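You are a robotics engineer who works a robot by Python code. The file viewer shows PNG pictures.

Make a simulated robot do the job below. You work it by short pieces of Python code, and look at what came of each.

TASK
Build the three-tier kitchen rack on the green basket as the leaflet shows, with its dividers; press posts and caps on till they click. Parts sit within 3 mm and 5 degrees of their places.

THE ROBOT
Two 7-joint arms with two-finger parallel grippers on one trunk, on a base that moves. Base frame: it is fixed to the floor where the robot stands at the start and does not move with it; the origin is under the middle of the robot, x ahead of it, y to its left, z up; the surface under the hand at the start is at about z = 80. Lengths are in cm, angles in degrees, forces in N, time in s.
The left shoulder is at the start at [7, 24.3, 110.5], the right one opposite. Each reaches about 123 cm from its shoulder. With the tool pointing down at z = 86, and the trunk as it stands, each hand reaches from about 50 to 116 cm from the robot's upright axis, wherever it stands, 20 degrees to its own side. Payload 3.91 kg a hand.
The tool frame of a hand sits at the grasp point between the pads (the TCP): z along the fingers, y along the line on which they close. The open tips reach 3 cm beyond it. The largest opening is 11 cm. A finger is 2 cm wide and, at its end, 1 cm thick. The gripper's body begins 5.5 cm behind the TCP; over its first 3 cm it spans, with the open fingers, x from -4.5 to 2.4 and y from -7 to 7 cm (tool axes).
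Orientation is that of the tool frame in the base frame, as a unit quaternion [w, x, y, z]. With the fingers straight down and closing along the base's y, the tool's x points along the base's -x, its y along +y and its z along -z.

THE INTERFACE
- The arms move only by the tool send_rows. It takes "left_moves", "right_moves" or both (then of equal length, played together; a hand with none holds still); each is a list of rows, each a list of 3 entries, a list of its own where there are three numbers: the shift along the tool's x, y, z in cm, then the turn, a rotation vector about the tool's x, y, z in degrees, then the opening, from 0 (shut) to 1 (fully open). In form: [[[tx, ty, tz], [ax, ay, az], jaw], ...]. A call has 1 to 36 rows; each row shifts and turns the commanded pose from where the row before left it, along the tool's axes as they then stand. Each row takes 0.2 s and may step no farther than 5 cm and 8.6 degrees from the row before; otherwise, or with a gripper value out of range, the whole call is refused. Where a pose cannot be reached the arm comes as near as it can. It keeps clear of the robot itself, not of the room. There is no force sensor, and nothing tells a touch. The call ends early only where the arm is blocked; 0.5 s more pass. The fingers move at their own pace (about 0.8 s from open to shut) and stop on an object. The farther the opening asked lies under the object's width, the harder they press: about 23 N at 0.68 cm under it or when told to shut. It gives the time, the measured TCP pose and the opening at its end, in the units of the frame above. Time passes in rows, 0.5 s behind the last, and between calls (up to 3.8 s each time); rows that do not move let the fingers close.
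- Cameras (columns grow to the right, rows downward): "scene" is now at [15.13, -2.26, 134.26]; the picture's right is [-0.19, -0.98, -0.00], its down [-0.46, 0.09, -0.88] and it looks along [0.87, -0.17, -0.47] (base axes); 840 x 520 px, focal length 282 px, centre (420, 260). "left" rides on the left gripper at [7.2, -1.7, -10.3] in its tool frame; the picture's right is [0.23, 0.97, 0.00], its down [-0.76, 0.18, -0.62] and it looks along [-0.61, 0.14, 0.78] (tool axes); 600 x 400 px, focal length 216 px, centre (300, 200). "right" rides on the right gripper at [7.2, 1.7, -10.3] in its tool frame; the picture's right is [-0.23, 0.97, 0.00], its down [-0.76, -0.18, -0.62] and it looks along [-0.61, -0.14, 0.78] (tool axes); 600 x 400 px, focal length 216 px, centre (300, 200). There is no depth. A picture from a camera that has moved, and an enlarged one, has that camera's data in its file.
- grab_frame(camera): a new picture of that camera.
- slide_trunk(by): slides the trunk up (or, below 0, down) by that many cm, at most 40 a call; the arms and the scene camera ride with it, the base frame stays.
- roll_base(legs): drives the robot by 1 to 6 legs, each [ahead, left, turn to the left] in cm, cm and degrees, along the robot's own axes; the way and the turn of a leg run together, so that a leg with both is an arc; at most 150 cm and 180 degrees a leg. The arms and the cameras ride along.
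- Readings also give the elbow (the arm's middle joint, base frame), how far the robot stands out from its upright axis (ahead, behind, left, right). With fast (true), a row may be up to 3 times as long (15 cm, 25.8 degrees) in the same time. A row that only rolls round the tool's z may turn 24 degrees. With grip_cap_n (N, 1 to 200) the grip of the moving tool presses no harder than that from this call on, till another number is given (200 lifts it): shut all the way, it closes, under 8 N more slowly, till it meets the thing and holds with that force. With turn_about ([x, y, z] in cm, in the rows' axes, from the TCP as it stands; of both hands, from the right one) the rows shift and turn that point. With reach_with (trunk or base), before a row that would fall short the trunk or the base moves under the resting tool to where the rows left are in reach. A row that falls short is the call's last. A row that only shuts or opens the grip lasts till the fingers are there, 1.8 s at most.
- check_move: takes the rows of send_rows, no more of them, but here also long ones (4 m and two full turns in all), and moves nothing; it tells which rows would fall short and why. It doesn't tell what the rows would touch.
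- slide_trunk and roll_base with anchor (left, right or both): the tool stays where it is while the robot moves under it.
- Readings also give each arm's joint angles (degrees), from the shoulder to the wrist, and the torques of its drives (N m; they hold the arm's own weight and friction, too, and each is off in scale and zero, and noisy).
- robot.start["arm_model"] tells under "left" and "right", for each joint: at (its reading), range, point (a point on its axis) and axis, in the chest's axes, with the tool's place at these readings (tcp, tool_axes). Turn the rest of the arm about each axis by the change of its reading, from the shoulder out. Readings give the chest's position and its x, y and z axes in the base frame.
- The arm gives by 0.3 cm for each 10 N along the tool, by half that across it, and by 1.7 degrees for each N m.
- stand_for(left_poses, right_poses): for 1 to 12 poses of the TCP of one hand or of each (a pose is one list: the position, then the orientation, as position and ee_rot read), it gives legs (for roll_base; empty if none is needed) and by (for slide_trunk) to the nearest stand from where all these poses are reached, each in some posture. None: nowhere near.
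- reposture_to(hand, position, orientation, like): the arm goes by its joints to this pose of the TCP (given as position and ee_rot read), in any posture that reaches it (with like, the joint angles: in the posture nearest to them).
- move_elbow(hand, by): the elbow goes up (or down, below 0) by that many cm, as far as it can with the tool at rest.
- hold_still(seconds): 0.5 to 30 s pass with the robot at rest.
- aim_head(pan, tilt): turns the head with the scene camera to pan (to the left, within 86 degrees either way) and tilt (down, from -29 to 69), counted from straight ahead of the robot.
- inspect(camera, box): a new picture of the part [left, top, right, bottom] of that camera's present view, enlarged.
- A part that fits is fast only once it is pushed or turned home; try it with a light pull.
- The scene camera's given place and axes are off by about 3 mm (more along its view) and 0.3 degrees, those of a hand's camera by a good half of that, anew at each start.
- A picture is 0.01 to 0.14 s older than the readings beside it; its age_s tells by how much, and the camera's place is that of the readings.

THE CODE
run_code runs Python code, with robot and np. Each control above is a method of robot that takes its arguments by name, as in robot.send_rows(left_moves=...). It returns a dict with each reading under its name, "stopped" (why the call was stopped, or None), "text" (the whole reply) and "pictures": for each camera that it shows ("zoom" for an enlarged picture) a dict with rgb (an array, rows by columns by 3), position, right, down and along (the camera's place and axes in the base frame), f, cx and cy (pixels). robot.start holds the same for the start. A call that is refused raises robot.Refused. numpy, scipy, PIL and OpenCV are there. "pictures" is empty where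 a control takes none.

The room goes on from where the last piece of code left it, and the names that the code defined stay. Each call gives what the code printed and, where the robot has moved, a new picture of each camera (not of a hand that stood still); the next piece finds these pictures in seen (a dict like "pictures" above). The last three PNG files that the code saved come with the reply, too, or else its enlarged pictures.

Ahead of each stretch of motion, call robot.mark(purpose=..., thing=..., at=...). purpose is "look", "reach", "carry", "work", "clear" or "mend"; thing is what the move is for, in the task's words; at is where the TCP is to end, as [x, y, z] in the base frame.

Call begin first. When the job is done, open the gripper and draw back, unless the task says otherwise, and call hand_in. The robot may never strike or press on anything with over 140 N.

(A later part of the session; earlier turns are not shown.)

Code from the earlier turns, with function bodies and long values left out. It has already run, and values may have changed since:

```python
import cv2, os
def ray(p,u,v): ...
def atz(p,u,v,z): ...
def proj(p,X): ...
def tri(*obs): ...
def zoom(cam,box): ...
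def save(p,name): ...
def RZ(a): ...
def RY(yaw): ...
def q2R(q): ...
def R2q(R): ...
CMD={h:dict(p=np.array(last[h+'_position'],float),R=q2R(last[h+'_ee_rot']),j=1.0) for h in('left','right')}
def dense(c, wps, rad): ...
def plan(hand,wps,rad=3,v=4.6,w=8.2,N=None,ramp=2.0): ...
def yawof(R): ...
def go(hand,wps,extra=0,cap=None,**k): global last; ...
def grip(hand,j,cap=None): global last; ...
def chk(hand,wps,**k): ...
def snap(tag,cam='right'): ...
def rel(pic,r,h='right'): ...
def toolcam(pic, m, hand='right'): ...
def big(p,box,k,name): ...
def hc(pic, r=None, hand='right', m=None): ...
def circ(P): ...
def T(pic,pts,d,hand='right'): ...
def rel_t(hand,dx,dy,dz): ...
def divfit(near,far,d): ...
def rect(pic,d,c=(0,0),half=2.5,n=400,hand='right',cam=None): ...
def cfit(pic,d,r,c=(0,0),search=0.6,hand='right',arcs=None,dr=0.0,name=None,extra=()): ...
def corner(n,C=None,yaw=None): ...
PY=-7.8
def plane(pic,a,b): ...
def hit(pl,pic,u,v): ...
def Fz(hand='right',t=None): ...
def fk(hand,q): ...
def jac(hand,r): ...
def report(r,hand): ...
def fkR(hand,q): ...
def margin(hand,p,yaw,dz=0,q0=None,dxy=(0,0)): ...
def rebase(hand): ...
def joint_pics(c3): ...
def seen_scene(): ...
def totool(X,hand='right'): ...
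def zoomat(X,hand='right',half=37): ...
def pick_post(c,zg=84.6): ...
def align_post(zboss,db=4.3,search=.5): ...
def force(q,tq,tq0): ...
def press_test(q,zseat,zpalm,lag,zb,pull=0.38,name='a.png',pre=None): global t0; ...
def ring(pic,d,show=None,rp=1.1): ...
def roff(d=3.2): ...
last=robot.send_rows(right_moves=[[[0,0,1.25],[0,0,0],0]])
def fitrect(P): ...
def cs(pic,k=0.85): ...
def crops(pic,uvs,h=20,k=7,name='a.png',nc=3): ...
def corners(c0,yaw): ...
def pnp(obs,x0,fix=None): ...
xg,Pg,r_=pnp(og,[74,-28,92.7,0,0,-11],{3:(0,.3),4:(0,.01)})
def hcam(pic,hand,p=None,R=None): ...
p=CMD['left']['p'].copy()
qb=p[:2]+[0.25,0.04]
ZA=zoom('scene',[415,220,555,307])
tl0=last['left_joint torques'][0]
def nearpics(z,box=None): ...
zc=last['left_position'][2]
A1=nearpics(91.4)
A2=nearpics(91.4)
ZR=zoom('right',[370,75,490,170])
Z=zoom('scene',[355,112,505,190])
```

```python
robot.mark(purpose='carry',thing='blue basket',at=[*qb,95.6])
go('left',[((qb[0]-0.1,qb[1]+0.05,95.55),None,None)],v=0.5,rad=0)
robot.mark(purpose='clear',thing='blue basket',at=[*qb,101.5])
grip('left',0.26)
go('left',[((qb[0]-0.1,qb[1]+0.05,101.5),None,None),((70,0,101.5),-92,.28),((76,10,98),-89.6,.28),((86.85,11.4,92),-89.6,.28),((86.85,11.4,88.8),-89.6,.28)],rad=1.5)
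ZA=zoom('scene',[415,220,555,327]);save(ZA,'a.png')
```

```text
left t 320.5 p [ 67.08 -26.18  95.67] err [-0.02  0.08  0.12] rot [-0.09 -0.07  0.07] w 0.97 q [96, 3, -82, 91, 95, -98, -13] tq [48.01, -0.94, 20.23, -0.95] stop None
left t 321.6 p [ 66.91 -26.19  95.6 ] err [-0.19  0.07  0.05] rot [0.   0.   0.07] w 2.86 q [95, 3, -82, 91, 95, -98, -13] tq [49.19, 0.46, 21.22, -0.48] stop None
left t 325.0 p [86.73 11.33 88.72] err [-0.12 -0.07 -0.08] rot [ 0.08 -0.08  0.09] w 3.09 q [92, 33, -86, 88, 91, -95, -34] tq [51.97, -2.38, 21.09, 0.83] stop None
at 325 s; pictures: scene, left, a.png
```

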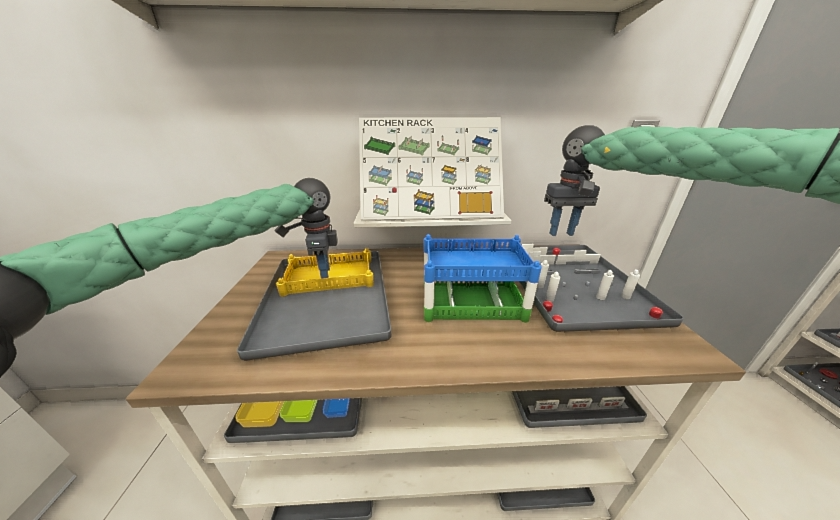

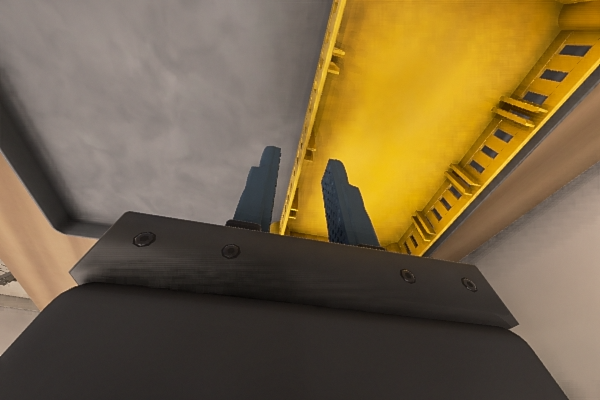

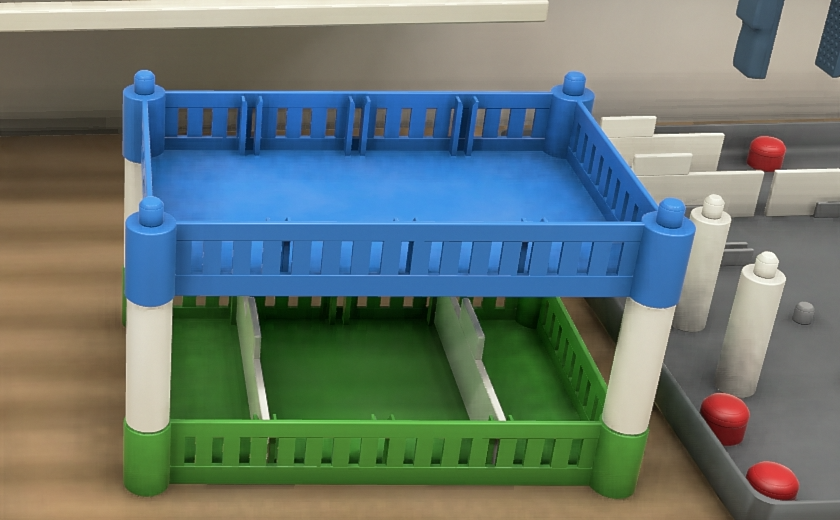

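```python
robot.mark(purpose='reach',thing='divider',at=[89.1,-54.9,85.75])
go('right',[((84,-56,97),-70,.22),((89.1,-54.9,92),-98,.22)],rad=3)
Zn=zoomat((7.25,0,8.05));Zf=zoomat((-7.25,0,8.05));save(Zn,'a.png');save(Zf,'b.png')
```

```text
right t 328.2 p [ 89.22 -54.98  92.01] err [ 0.12 -0.08  0.01] rot [-0.09 -0.08  0.13] w 2.49 q [-56, 130, 44, 75, -65, 78, -68] tq [46.67, 16.4, 11.93, -5.62] stop None
at 328 s; pictures: scene, right, a.png, b.png
```

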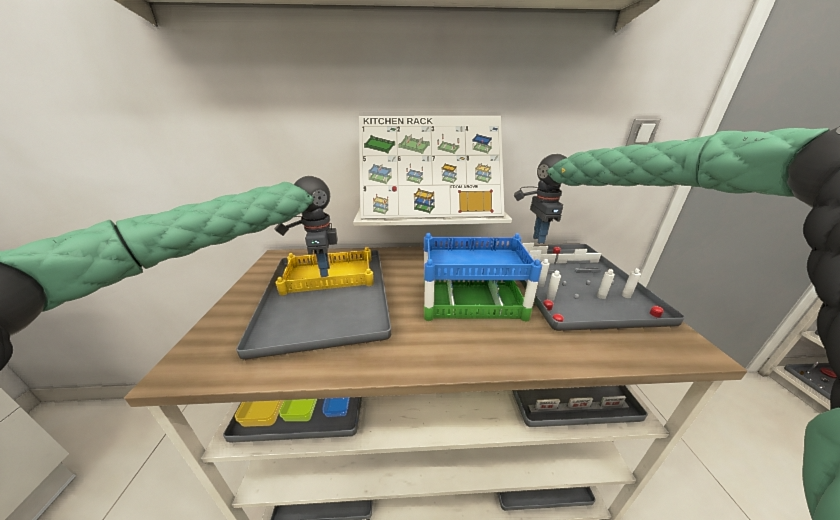

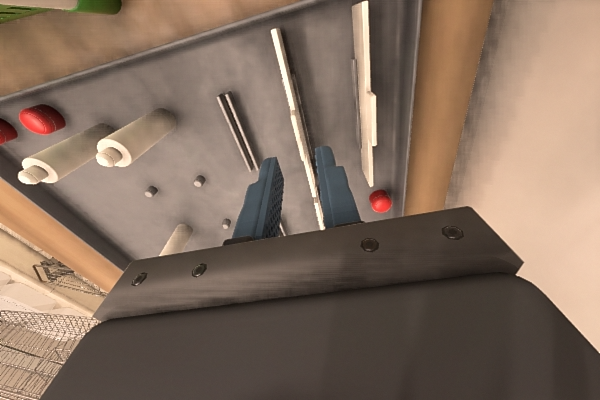

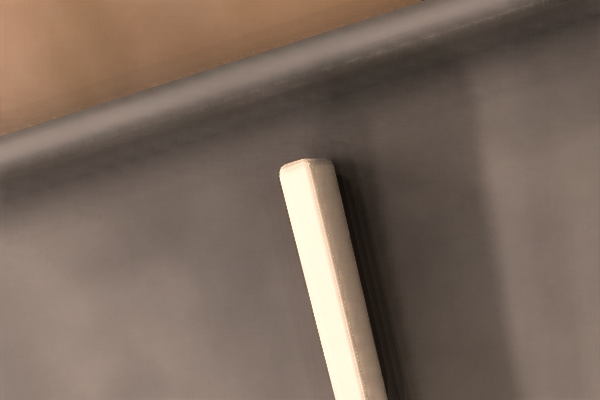

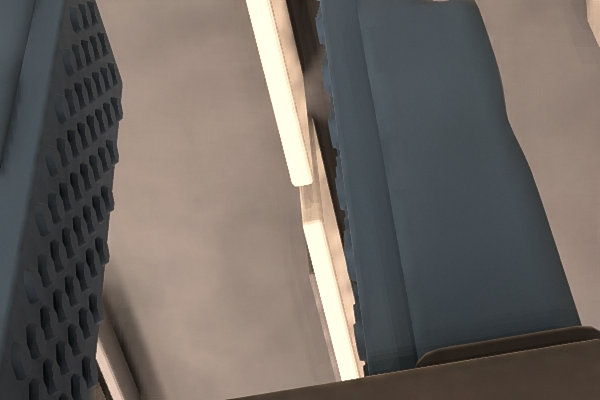

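```python
dx,dy,ang=divfit((Zn,292,164),(Zf,301,185),8.05);print(dx,dy,ang)
```

```text
ends [7.59 0.01 8.05] [-6.92  0.04  8.05] len 14.515022960594509 ang -0.11695346509857629
0.34096377998399774 0.02478595192622668 -0.11695346509857629
at 328 s; pictures: none, as the robot has not moved
```

```python
t=rel_t('right',dx,dy,0)
go('right',[((t[0],t[1],89.5),-98.1,.2),((t[0],t[1],85.75),None,.16)],v=3)
grip('right',0,cap=200)
if last['right_gripper_width']>0.15:
    robot.mark(purpose='carry',thing='divider',at=[74.0,-27.95,97.1])
    go('right',[((t[0],t[1],91),None,None),((83,-55,102.5),-75,None),((76,-45,104),-35,None),((74.0,-27.95,104),-11.25,None),((74.0,-27.95,101.1),-11.25,None)],rad=2.5)
    Zn=zoomat((7.25,0,3.5));Zf=zoomat((-7.25,0,5.7));save(Zn,'a.png');save(Zf,'b.png')
    ZA=zoom('scene',[440,215,520,275]);save(ZA,'c.png')
```

```text
right t 330.4 p [ 89.13 -54.69  85.82] err [-0.04 -0.12  0.07] rot [-0.3   0.35 -0.25] w 1.76 q [-59, 131, 42, 76, -64, 73, -67] tq [46.51, 17.57, 9.48, -7.32] stop None
right t 331.0 p [ 89.1  -54.7   85.83] err [-0.07 -0.13  0.08] rot [-0.05  0.41 -0.25] w 0.31 q [-59, 131, 42, 76, -64, 73, -67] tq [46.63, 16.05, 12.97, -6.14] stop None
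right t 334.8 p [ 73.85 -27.98 101.23] err [-0.15 -0.03  0.13] rot [0.01 0.11 0.11] w 0.31 q [-48, 132, 55, 106, -65, 82, -121] tq [39.39, 15.61, 11.04, -7.87] stop None
at 335 s; pictures: scene, right, a.png, b.png, c.png
```

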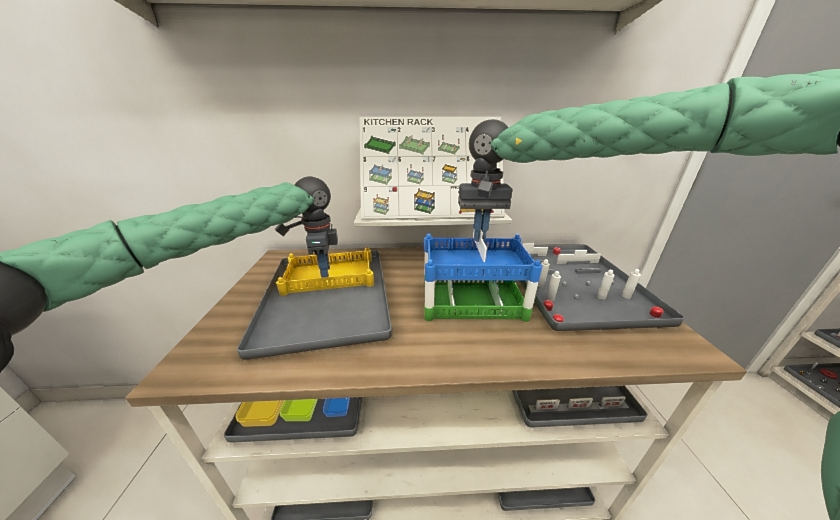

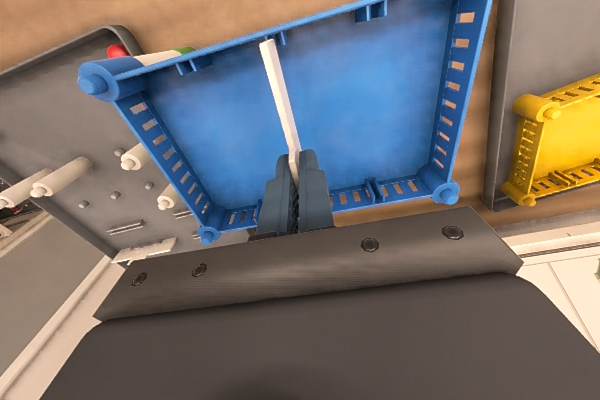

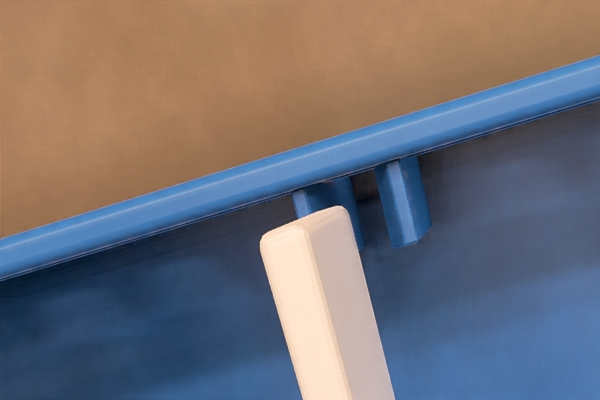

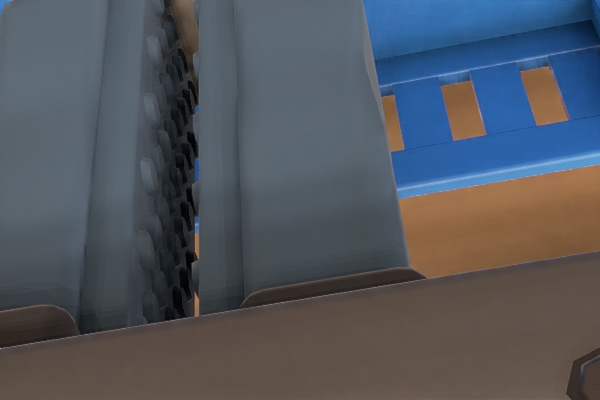

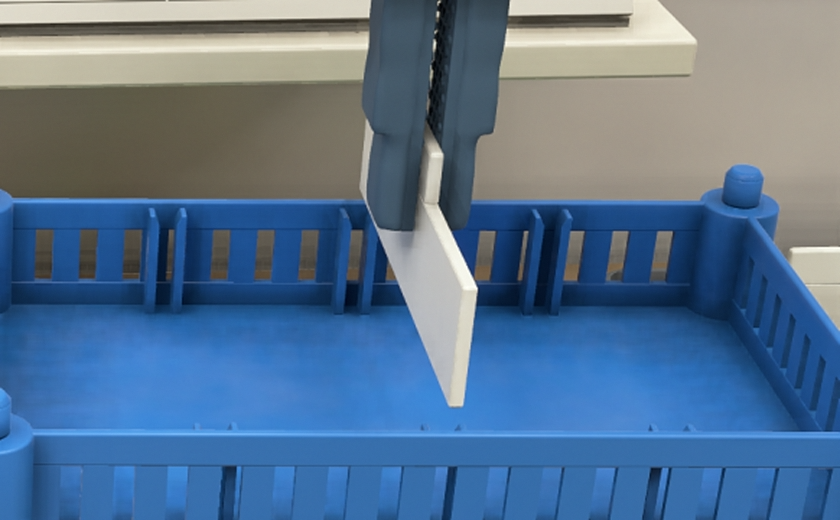

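```python
d=101.15-95.4
print('div top near end',T(Zn,[(262,236),(300,221),(281,228)],1.8),'bottom corner',T(Zn,[(345,206)],5.3))
print('wall inner edge',T(Zn,[(0,277),(300,186),(599,100)],d),'outer',T(Zn,[(0,238),(599,55)],d))
print('rib tops',T(Zn,[(301,190),(384,167),(401,245)],d+.15))
pk=[]
for nm,X in [('NR',(7.5,-12,d)),('FL',(-7.5,12,d)),('FR',(-7.5,-12,d))]:
    Z=zoomat(X);pk.append(Z)
o=[]
for Z,X in zip(pk,[(7.5,-12),(-7.5,12),(-7.5,-12)]):
    c_,r_,im=cfit(Z,d,1.2,c=X,search=.5);print(X,c_);o.append(cv2.resize(im,(330,330)))
save(np.hstack(o),'a.png')
```

```text
div top near end [[ 7.12 -0.15  1.8 ]
 [ 7.14  0.16  1.8 ]
 [ 7.13  0.    1.8 ]] bottom corner [[7.12 0.16 5.3 ]]
wall inner edge [[ 7.36 -3.5   5.75]
 [ 7.37 -0.27  5.75]
 [ 7.34  2.72  5.75]] outer [[ 7.66 -3.35  5.75]
 [ 7.67  2.78  5.75]]
rib tops [[ 7.34 -0.29  5.9 ]
 [ 7.32  0.57  5.9 ]
 [ 6.68  0.56  5.9 ]]
(7.5, -12) [  7.48 -11.84]
(-7.5, 12) [-7.49 12.23]
(-7.5, -12) [ -7.56 -11.84]
at 335 s; pictures: a.png
```

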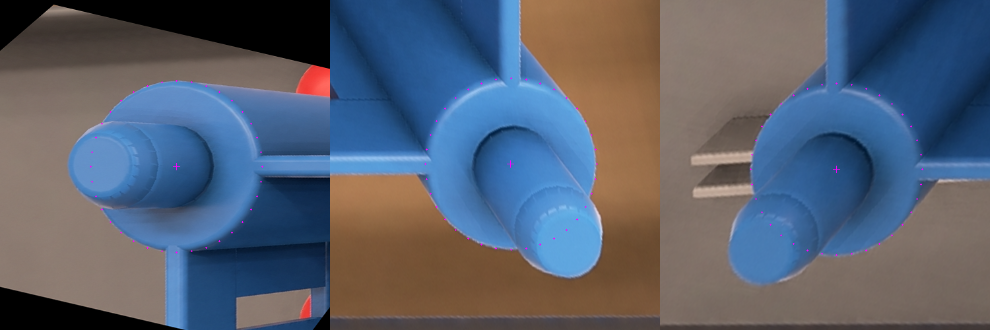

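```python
BC=rel_t('right',0.0,0.17,0)[:2];print(BC)
t=rel_t('right',0.12,0.15,0)
tq0=last['right_joint torques'][0]
go('right',[((t[0],t[1],100.8),None,None),((t[0],t[1],97.1),None,None)],v=0.7,rad=0)
print('F',Fz('right',tq0))
ZA=zoom('scene',[440,225,520,285]);save(ZA,'a.png');Zn=zoomat((7.25,0,1.8));save(Zn,'b.png')
```

```text
[ 74.03 -27.78]
right t 336.7 p [ 73.95 -27.81  97.15] err [ 0.04 -0.03  0.05] rot [0.01 0.11 0.11] w 0.31 q [-50, 132, 54, 108, -67, 78, -120] tq [40.72, 15.49, 11.33, -7.3] stop None
F -2.0
at 337 s; pictures: scene, right, a.png, b.png
```

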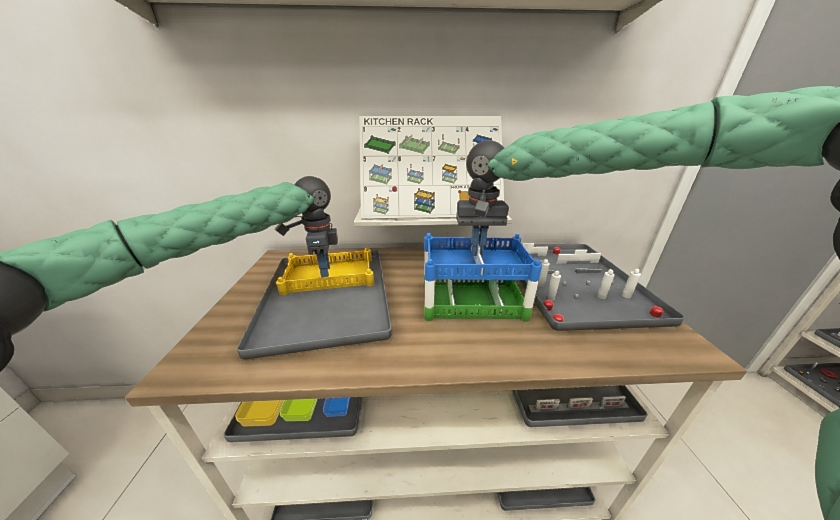

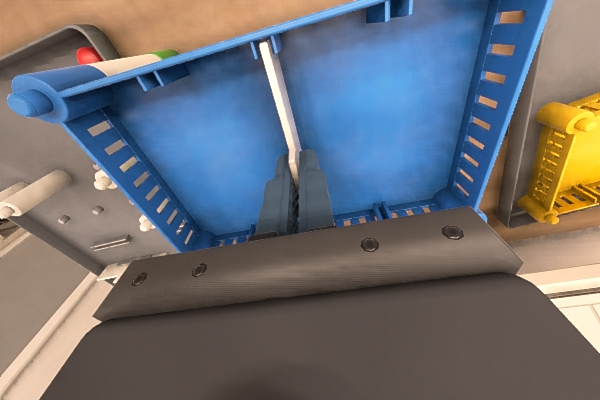

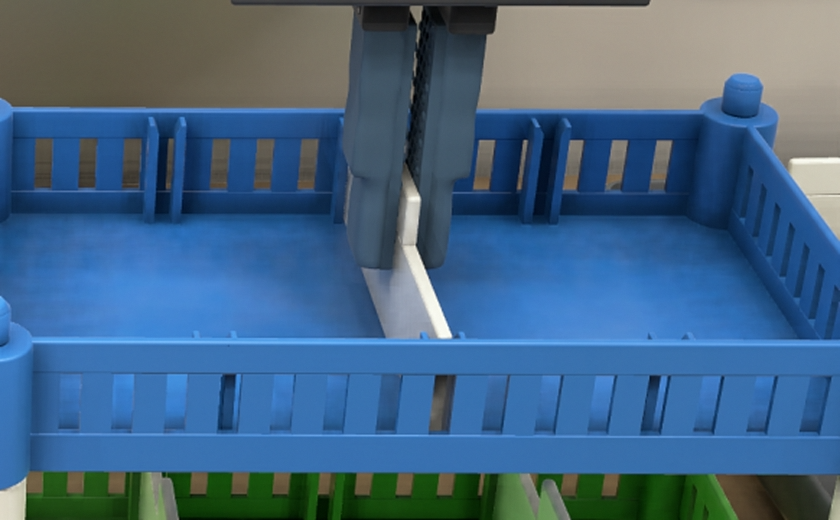

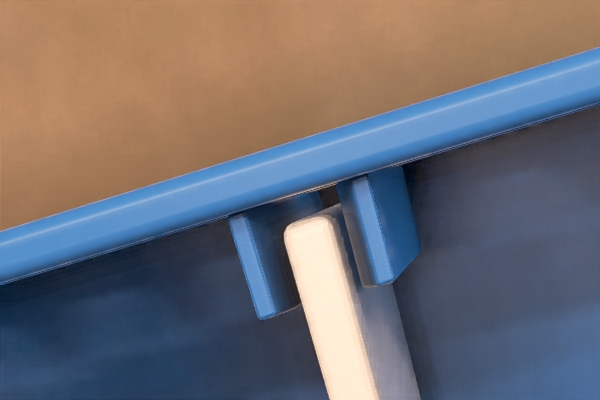

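```python
p=CMD['right']['p'].copy()
robot.mark(purpose='clear',thing='divider',at=[p[0],p[1],101.5])
grip('right',0.16)
robot.mark(purpose='reach',thing='post',at=[76.7,-49.9,84.6])
go('right',[((p[0],p[1],101.8),None,.18),((76.7,-49.9,101.8),PY,.42),((76.7,-49.9,92.8),PY,.42)],rad=2)
c,_,_=cfit(zoom('right',[245,95,345,195]),5.0,1.1,dr=.03,name='b.png');print(c)
ZA=zoom('scene',[415,220,575,327]);save(ZA,'a.png')
```

```text
right t 337.5 p [ 73.93 -27.72  97.17] err [0.02 0.06 0.07] rot [0.01 0.11 0.11] w 1.76 q [-50, 132, 54, 108, -67, 78, -120] tq [40.07, 14.33, 10.92, -7.15] stop None
right t 340.0 p [ 76.45 -49.79  92.73] err [-0.25  0.11 -0.07] rot [ 0.13  0.22 -0.35] w 4.69 q [-50, 118, 49, 98, -73, 82, -143] tq [36.71, 22.72, 13.27, -4.37] stop None
[-0.34 -0.11]
at 340 s; pictures: scene, right, b.png, a.png
```

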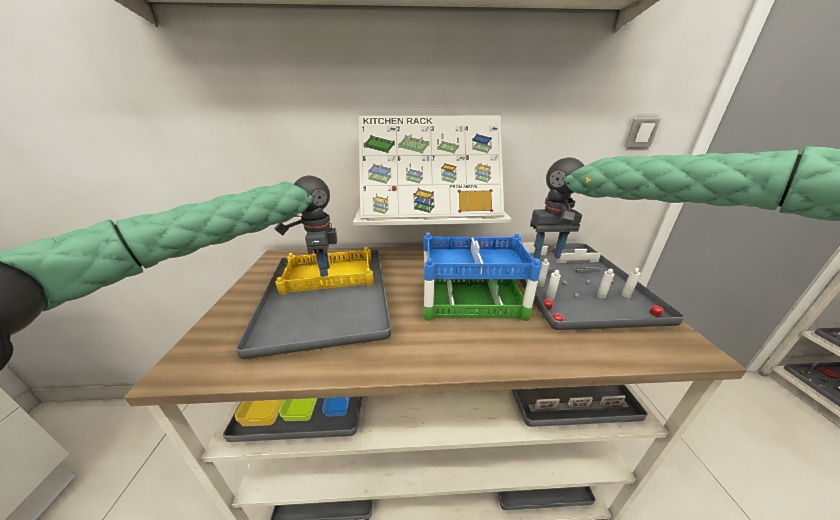

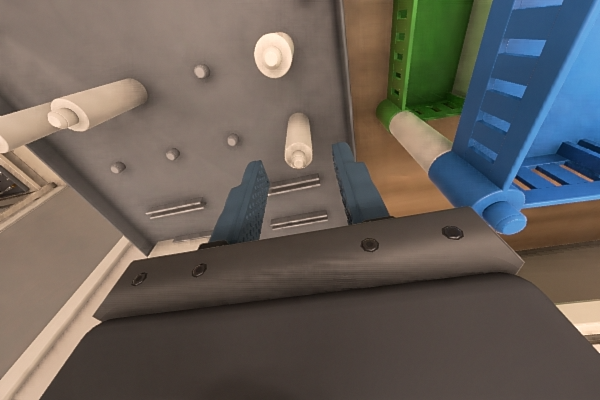

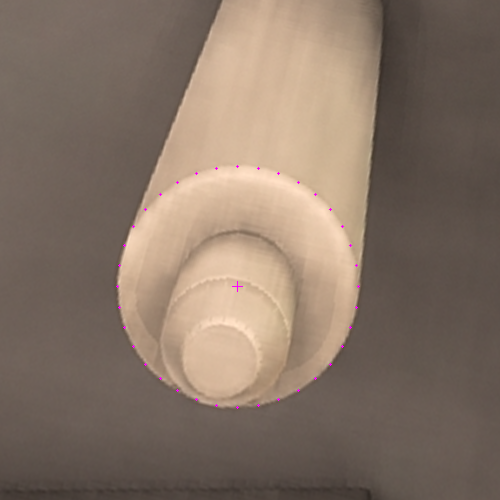

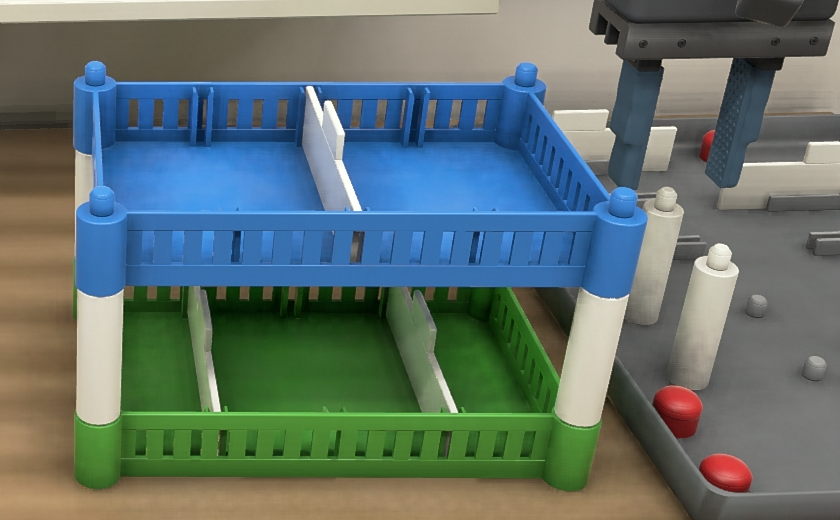

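```python
t=pick_post(c)
K=corners(BC,-11.3);print(K)
robot.mark(purpose='carry',thing='post',at=[*K[0],99.7])
go('right',[((t[0],t[1],103.3),None,None),((*K[0],103.3),None,None),((*K[0],102.6),None,None)],rad=2.5)
o=align_post(95.4)
```

```text
right t 341.6 p [ 76.9  -49.93  84.57] err [-0.12  0.13 -0.03] rot [-0.34  0.14 -0.35] w 3.38 q [-52, 120, 41, 99, -74, 73, -143] tq [36.79, 22.03, 13.31, -5.68] stop None
right t 342.4 p [ 76.87 -50.    84.66] err [-0.15  0.06  0.06] rot [-0.22  0.13 -0.35] w 2.16 q [-52, 120, 41, 99, -74, 73, -143] tq [36.99, 18.5, 11.18, -4.06] stop None
[[ 69.03 -14.55]
 [ 64.33 -38.08]
 [ 83.74 -17.49]
 [ 79.04 -41.02]]
right t 346.3 p [ 68.88 -14.62 102.69] err [-0.15 -0.07  0.09] rot [-0.34  0.14 -0.35] w 2.16 q [-43, 144, 54, 111, -57, 75, -114] tq [39.57, 10.32, 9.54, -9.66] stop None
[ 0.18 -0.01] [-0.07 -0.11] [-0.25 -0.1 ]
at 346 s; pictures: scene, right, a.png, b.png
```

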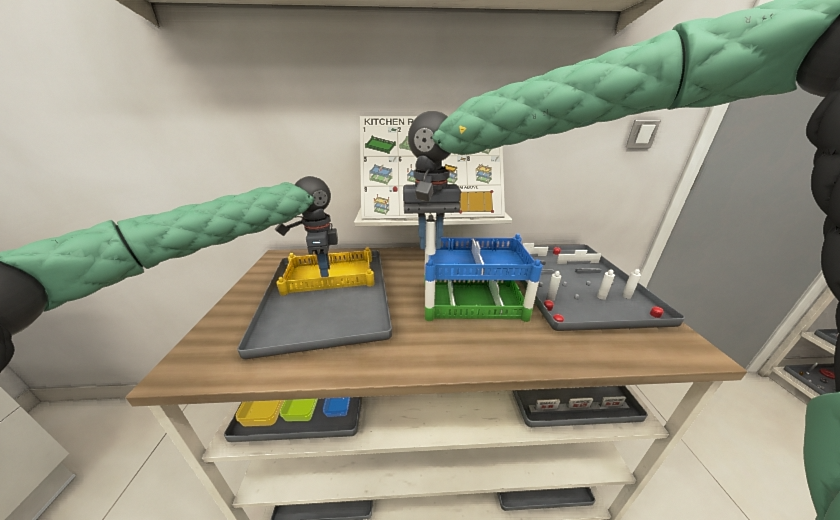

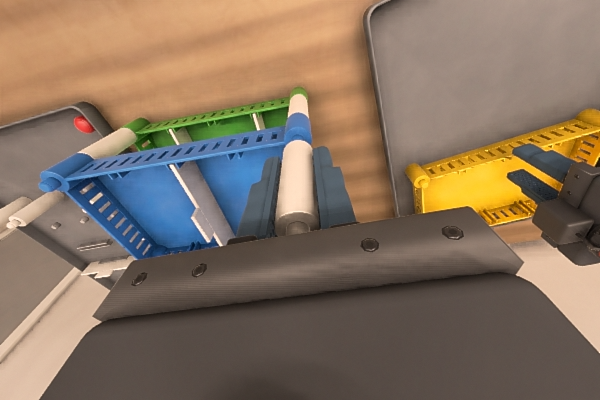

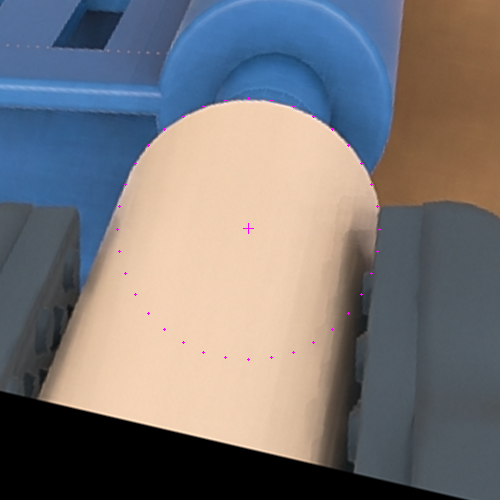

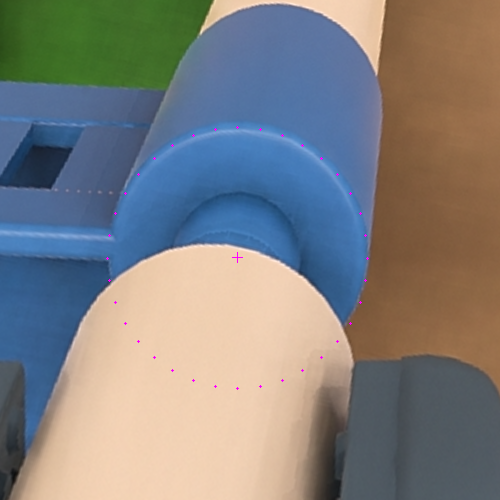

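```python
t=rel_t('right',o[0],o[1],0);q=t[:2].copy()
zc=press_test(q,99.7,99.7,1.5,95.45,pre=[((*q,101.8),None,None)])
```

```text
right t 347.8 p [ 69.36 -14.65  99.89] err [0.1  0.03 0.04] rot [-0.34  0.14 -0.35] w 2.16 q [-44, 144, 52, 112, -59, 72, -113] tq [40.95, 9.95, 11.17, -8.08] stop None
right t 349.2 p [ 69.21 -14.57  99.51] err [-0.05  0.11  1.31] rot [-0.12 -0.11 -0.22] w 2.18 q [-45, 143, 53, 112, -60, 72, -113] tq [19.1, 11.64, 0.11, -1.59] stop None
F 35.1
right t 350.2 p [ 69.24 -14.62  99.5 ] err [-0.02  0.06 -0.01] rot [-0.11  0.01 -0.22] w 2.13 q [-45, 143, 53, 112, -60, 72, -113] tq [39.25, 8.53, 9.59, -9.78] stop None
right t 351.1 p [ 69.23 -14.71  99.72] err [-0.03 -0.03 -0.17] rot [0.24 0.1  0.  ] w 2.16 q [-45, 143, 53, 112, -59, 72, -113] tq [41.63, 10.12, 11.92, -8.21] stop None
at 351 s; pictures: scene, right, a.png
```

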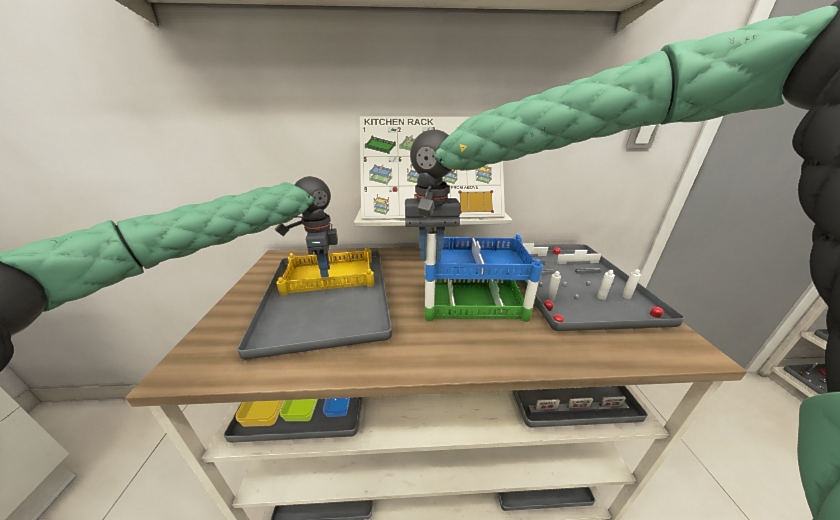

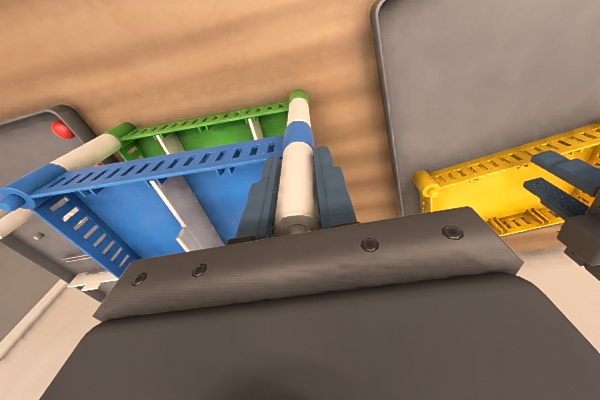

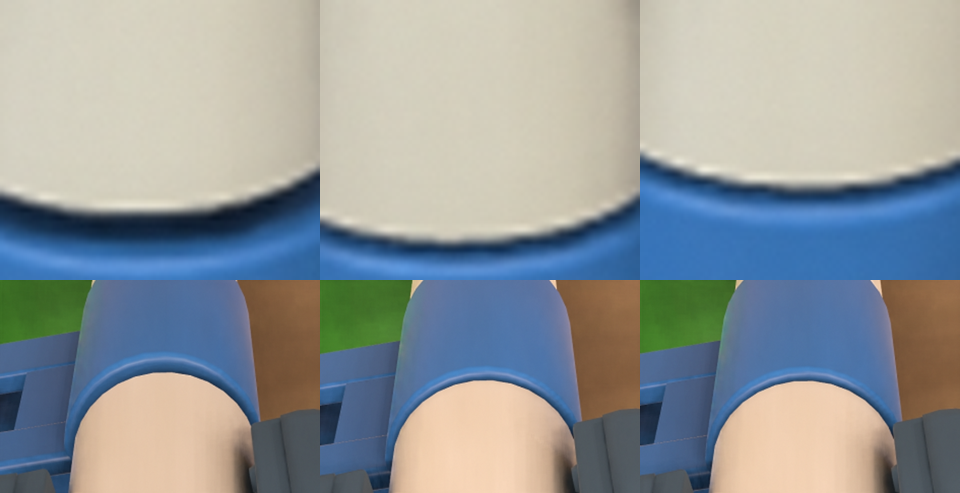

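```python
def release_post(q,zc,ztop):
    robot.mark(purpose='clear',thing='post',at=[*q,ztop])
    go('right',[((*q,zc+0.05),None,None)],v=0.5,rad=0)
    grip('right',0.32,cap=200)
NLb=q.copy()
release_post(q,zc,108.2)
robot.mark(purpose='reach',thing='post',at=[70.45,-48.95,84.6])
go('right',[((*q,108.4),None,.34),((q[0],q[1]-7,108.4),None,.38),((70.45,-48.95,102),PY,.42),((70.45,-48.95,92.8),PY,.42)],rad=1.5)
c,_,_=cfit(zoom('right',[245,95,345,195]),5.0,1.1,dr=.03,name='b.png');print(c)
```

```text
right t 351.9 p [ 69.4 -14.6  99.6] err [0.14 0.08 0.04] rot [-0.12 -0.11 -0.11] w 2.16 q [-45, 143, 53, 112, -60, 72, -113] tq [39.95, 9.48, 10.8, -9.15] stop None
right t 352.5 p [ 69.3  -14.64  99.53] err [ 0.04  0.04 -0.03] rot [ 0.    0.   -0.11] w 3.58 q [-45, 143, 53, 112, -60, 72, -113] tq [39.95, 10.38, 11.78, -7.85] stop None
right t 356.6 p [ 70.42 -48.73  92.68] err [-0.03  0.22 -0.12] rot [ 0.11 -0.01  0.12] w 4.55 q [-45, 114, 45, 107, -75, 83, -139] tq [31.27, 24.66, 11.68, -3.44] stop None
[ 0.17 -0.2 ]
at 357 s; pictures: scene, right, b.png
```

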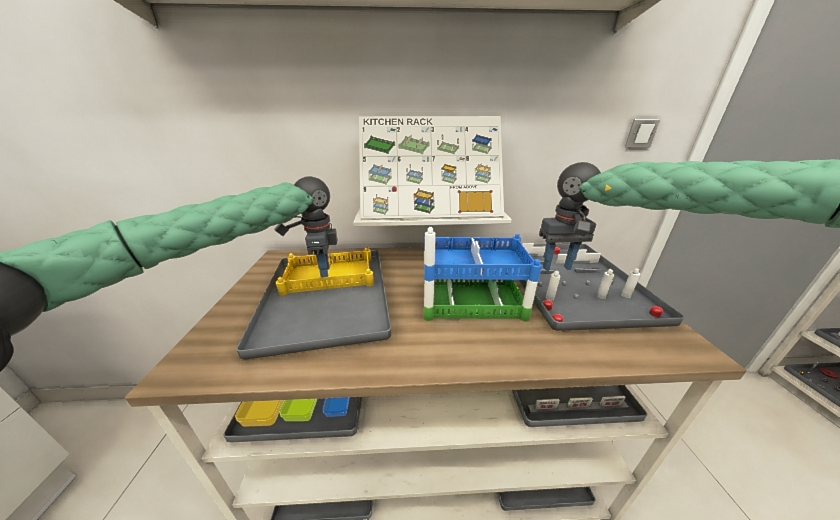

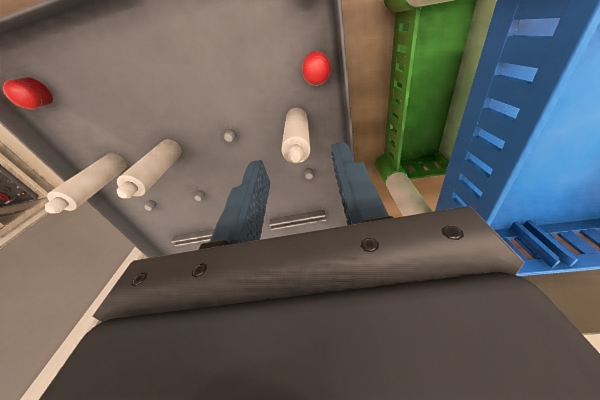

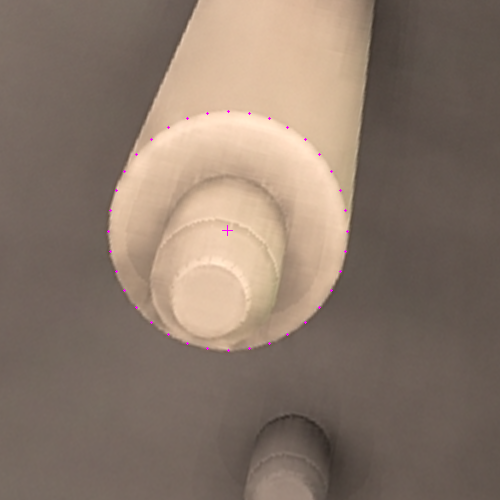

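```python
Zc1=hcam(zoom('right',[285,45,350,92]),'right');Zc3=hcam(zoom('right',[0,65,70,115]),'right');save(np.hstack([Zc1['rgb'],Zc3['rgb']]),'c.png')
t=pick_post(c)
robot.mark(purpose='carry',thing='post',at=[*K[1],99.7])
go('right',[((t[0],t[1],103.1),None,None),((*K[1],103.1),None,None),((*K[1],102.6),None,None)],rad=2.5)
o=align_post(95.4)
```

```text
right t 358.0 p [ 70.39 -49.12  84.71] err [0.14 0.   0.11] rot [0.14 0.34 0.  ] w 3.27 q [-50, 113, 43, 108, -79, 76, -138] tq [32.31, 23.01, 12.55, -3.44] stop None
right t 358.5 p [ 70.4  -49.08  84.7 ] err [0.15 0.04 0.1 ] rot [ 0.22 -0.13  0.  ] w 2.12 q [-50, 113, 42, 108, -79, 76, -138] tq [31.59, 20.58, 14.35, -4.5] stop None
right t 360.7 p [ 64.35 -37.9  102.77] err [0.02 0.18 0.17] rot [-0.11  0.12  0.  ] w 2.12 q [-36, 118, 48, 116, -67, 87, -127] tq [28.26, 23.03, 12.23, -6.5] stop None
[0.04 0.  ] [-0.02 -0.22] [-0.06 -0.23]
at 361 s; pictures: scene, right, c.png, a.png, b.png
```

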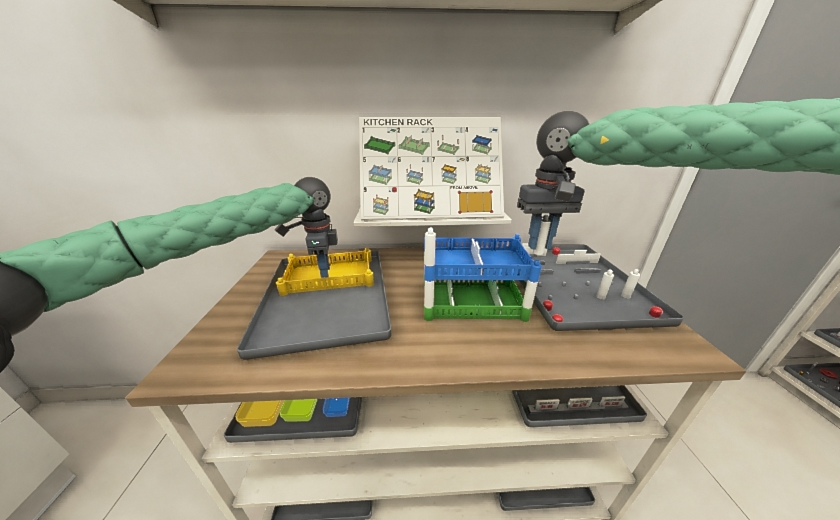

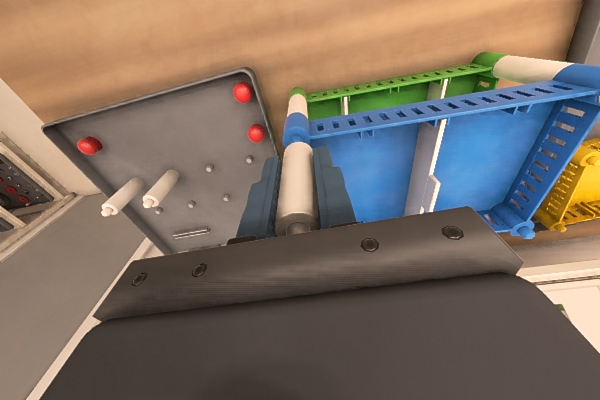

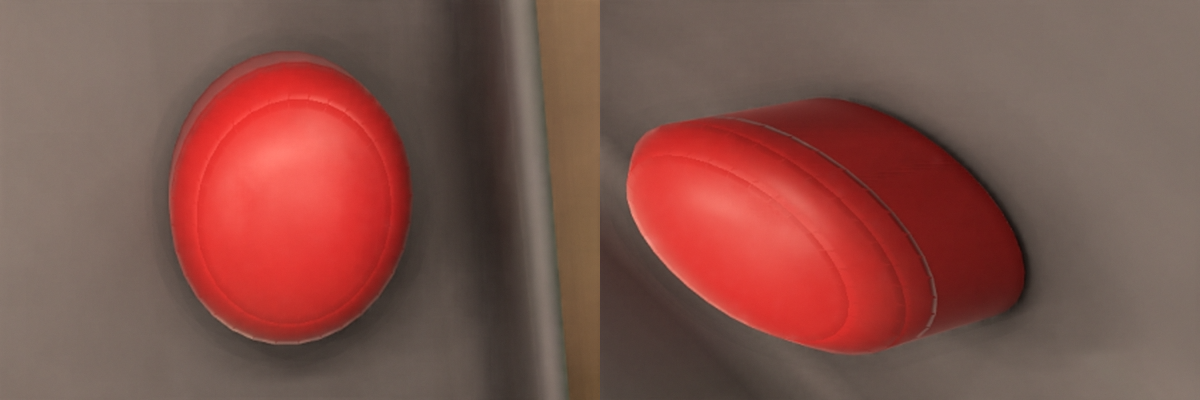

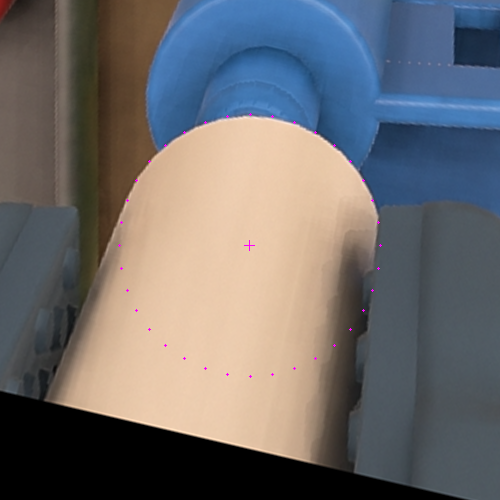

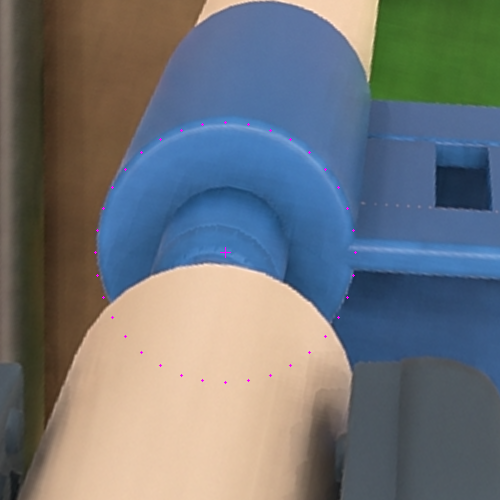

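```python
Zc2=hcam(zoom('right',[205,55,295,155]),'right');Zc3b=hcam(zoom('right',[30,110,130,180]),'right');save(Zc2,'b.png');save(Zc3b,'c.png')
t=rel_t('right',o[0],o[1],0);q=t[:2].copy();NRb=q.copy()
zc=press_test(q,99.65,99.65,1.4,95.45,pre=[((*q,101.8),None,None)])
```

```text
right t 362.2 p [ 64.41 -38.21  99.96] err [0.05 0.1  0.16] rot [-0.1   0.24  0.  ] w 2.12 q [-38, 117, 48, 117, -69, 86, -127] tq [29.81, 25.1, 12.79, -6.91] stop None
right t 363.4 p [ 64.47 -38.13  99.63] err [0.11 0.18 1.38] rot [-0.01 -0.11  0.12] w 2.16 q [-39, 117, 48, 117, -69, 85, -127] tq [9.26, 22.12, -0.9, -0.74] stop None
F 35.8
right t 364.6 p [ 64.38 -38.36  99.63] err [ 0.02 -0.05  0.  ] rot [0.   0.   0.23] w 2.14 q [-38, 117, 47, 117, -69, 85, -127] tq [29.83, 23.19, 11.61, -4.35] stop None
right t 365.4 p [ 64.34 -38.22 100.04] err [-0.02  0.09  0.03] rot [-0.33  0.25  0.  ] w 2.19 q [-38, 117, 47, 117, -69, 86, -127] tq [31.26, 25.09, 12.96, -5.83] stop None
at 365 s; pictures: scene, right, b.png, c.png, a.png
```

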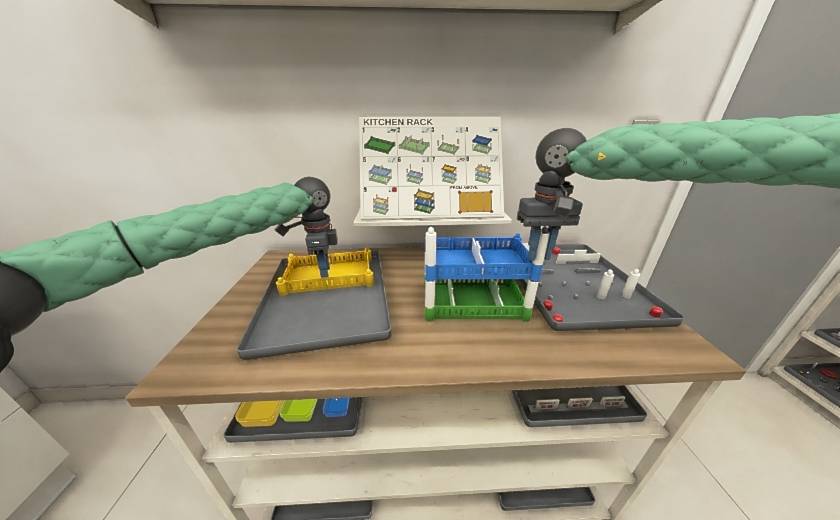

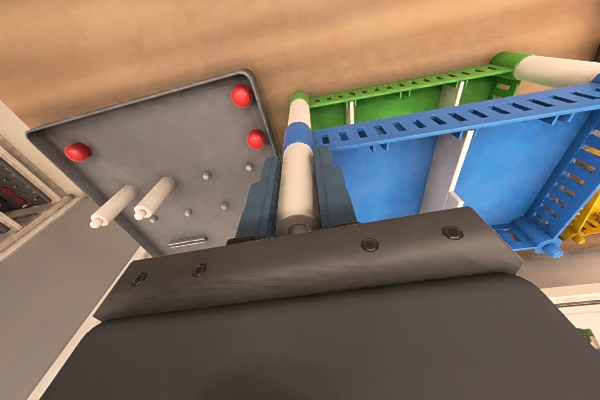

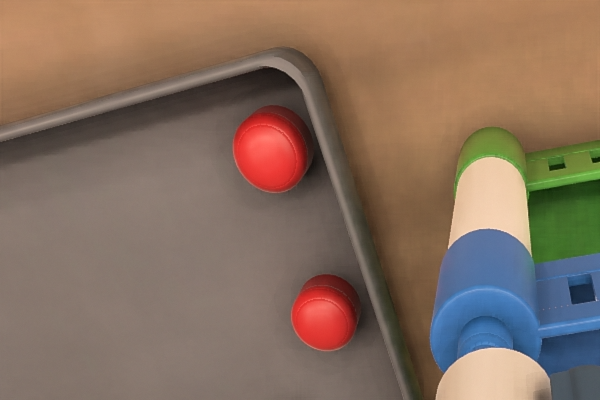

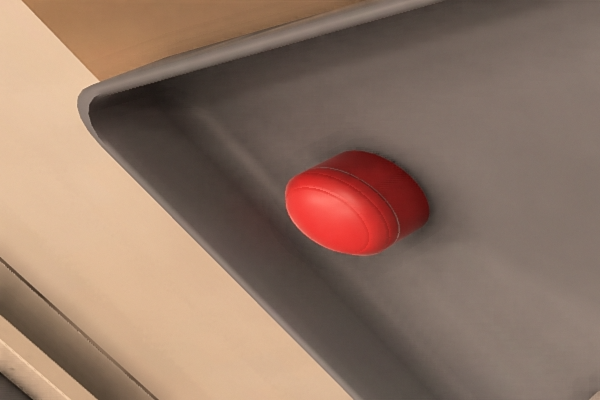

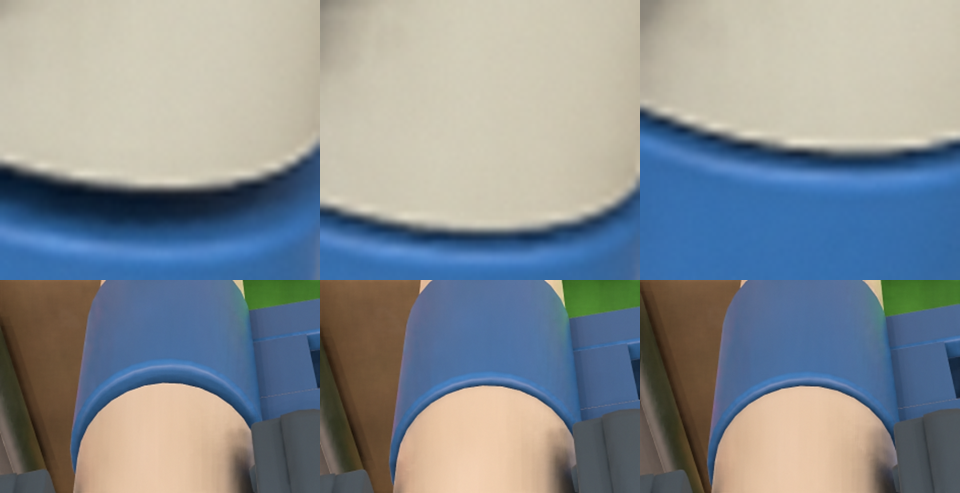

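```python
release_post(q,zc,108.2)
robot.mark(purpose='reach',thing='post',at=[68.2,-63.3,84.6])
go('right',[((*q,108.4),None,.34),((q[0]+1,q[1]-7,108.4),None,.38),((68.2,-63.3,96),PY,.42),((68.2,-63.3,92.8),PY,.42)],rad=1.5)
c,_,_=cfit(zoom('right',[245,95,345,195]),5.0,1.1,dr=.03,name='b.png');print(c)
```

```text
right t 366.3 p [ 64.38 -38.27  99.82] err [0.02 0.04 0.14] rot [0.   0.   0.12] w 2.18 q [-38, 117, 47, 118, -69, 85, -127] tq [29.62, 24.2, 13.31, -6.49] stop None
right t 366.8 p [ 64.42 -38.24  99.86] err [0.06 0.07 0.18] rot [0.   0.   0.12] w 3.59 q [-38, 117, 47, 117, -69, 85, -127] tq [29.78, 24.94, 12.23, -5.23] stop None
right t 369.6 p [ 68.14 -63.28  92.74] err [-0.06  0.02 -0.06] rot [-0.1   0.24  0.  ] w 4.57 q [-39, 104, 41, 100, -79, 89, -153] tq [25.13, 32.72, 14.1, -3.29] stop None
[-0.24  0.01]
at 370 s; pictures: scene, right, b.png
```

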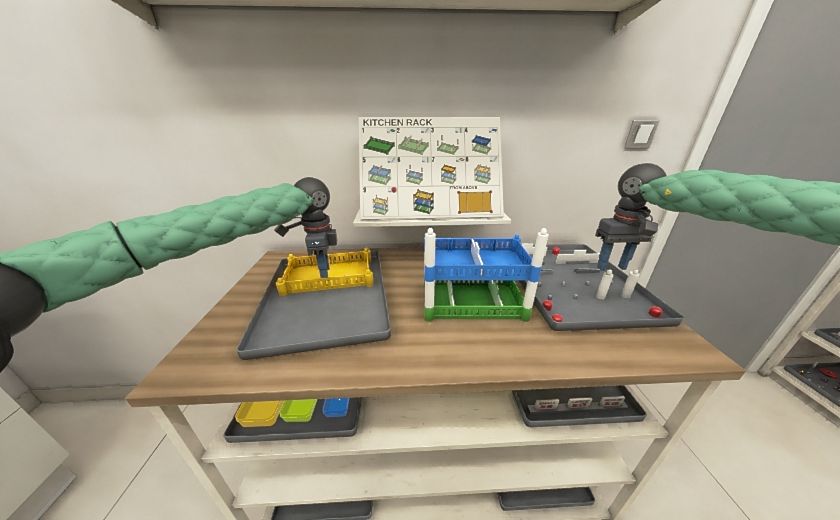

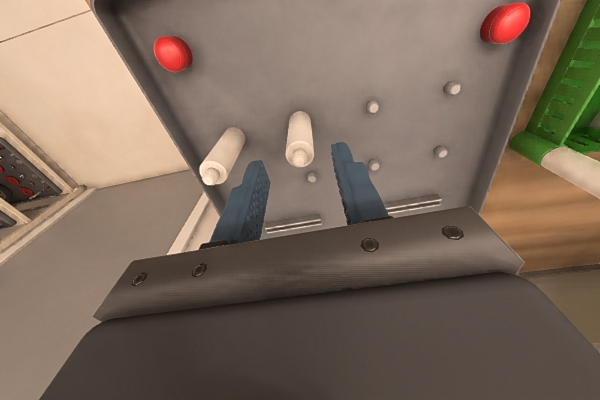

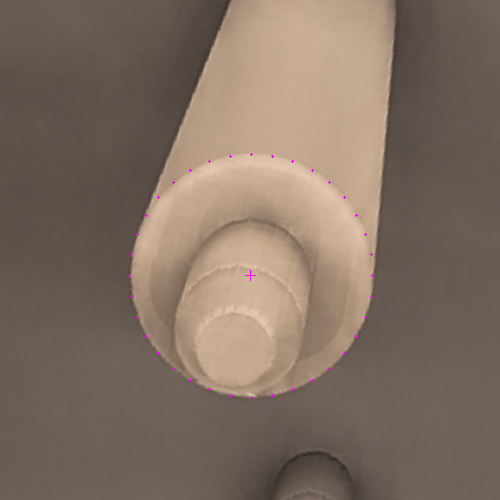

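```python
K=corners((NLb+NRb)/2+7.5*np.array([np.cos(np.radians(-11.45)),np.sin(np.radians(-11.45))]),-11.45);print(K)
t=pick_post(c)
w=[((t[0],t[1],91),None,None),((74,-52,103.5),None,None),((78,-33,103.5),None,None),((*K[2],103.3),None,None),((*K[2],102.6),None,None)]
rows,e=plan('right',w,rad=3);r=robot.check_move(right_moves=rows);print(r['text'])
if 'every row' in r['text']:
    robot.mark(purpose='carry',thing='post',at=[*K[2],99.7])
    go('right',w,rad=3)
    o=align_post(95.4)
```

```text
[[ 69.19 -14.73]
 [ 64.43 -38.26]
 [ 83.89 -17.71]
 [ 79.13 -41.23]]
right t 371.1 p [ 68.28 -63.18  84.64] err [-0.16  0.14  0.04] rot [0.01 0.11 0.  ] w 3.3 q [-44, 104, 39, 101, -82, 82, -152] tq [28.23, 27.6, 14.27, -2.04] stop None
right t 371.6 p [ 68.28 -63.24  84.76] err [-0.16  0.08  0.16] rot [0.02 0.23 0.  ] w 2.12 q [-44, 104, 39, 101, -82, 82, -152] tq [26.36, 29.76, 13.11, -1.97] stop None
every row is in reach
right t 375.8 p [ 84.08 -17.58 102.61] err [0.19 0.13 0.01] rot [0.02 0.23 0.  ] w 2.11 q [-56, 146, 61, 90, -62, 83, -125] tq [48.17, 8.3, 13.47, -8.1] stop None
[-0.02  0.  ] [ 0.35 -0.09] [ 0.38 -0.09]
at 376 s; pictures: scene, right, a.png, b.png
```

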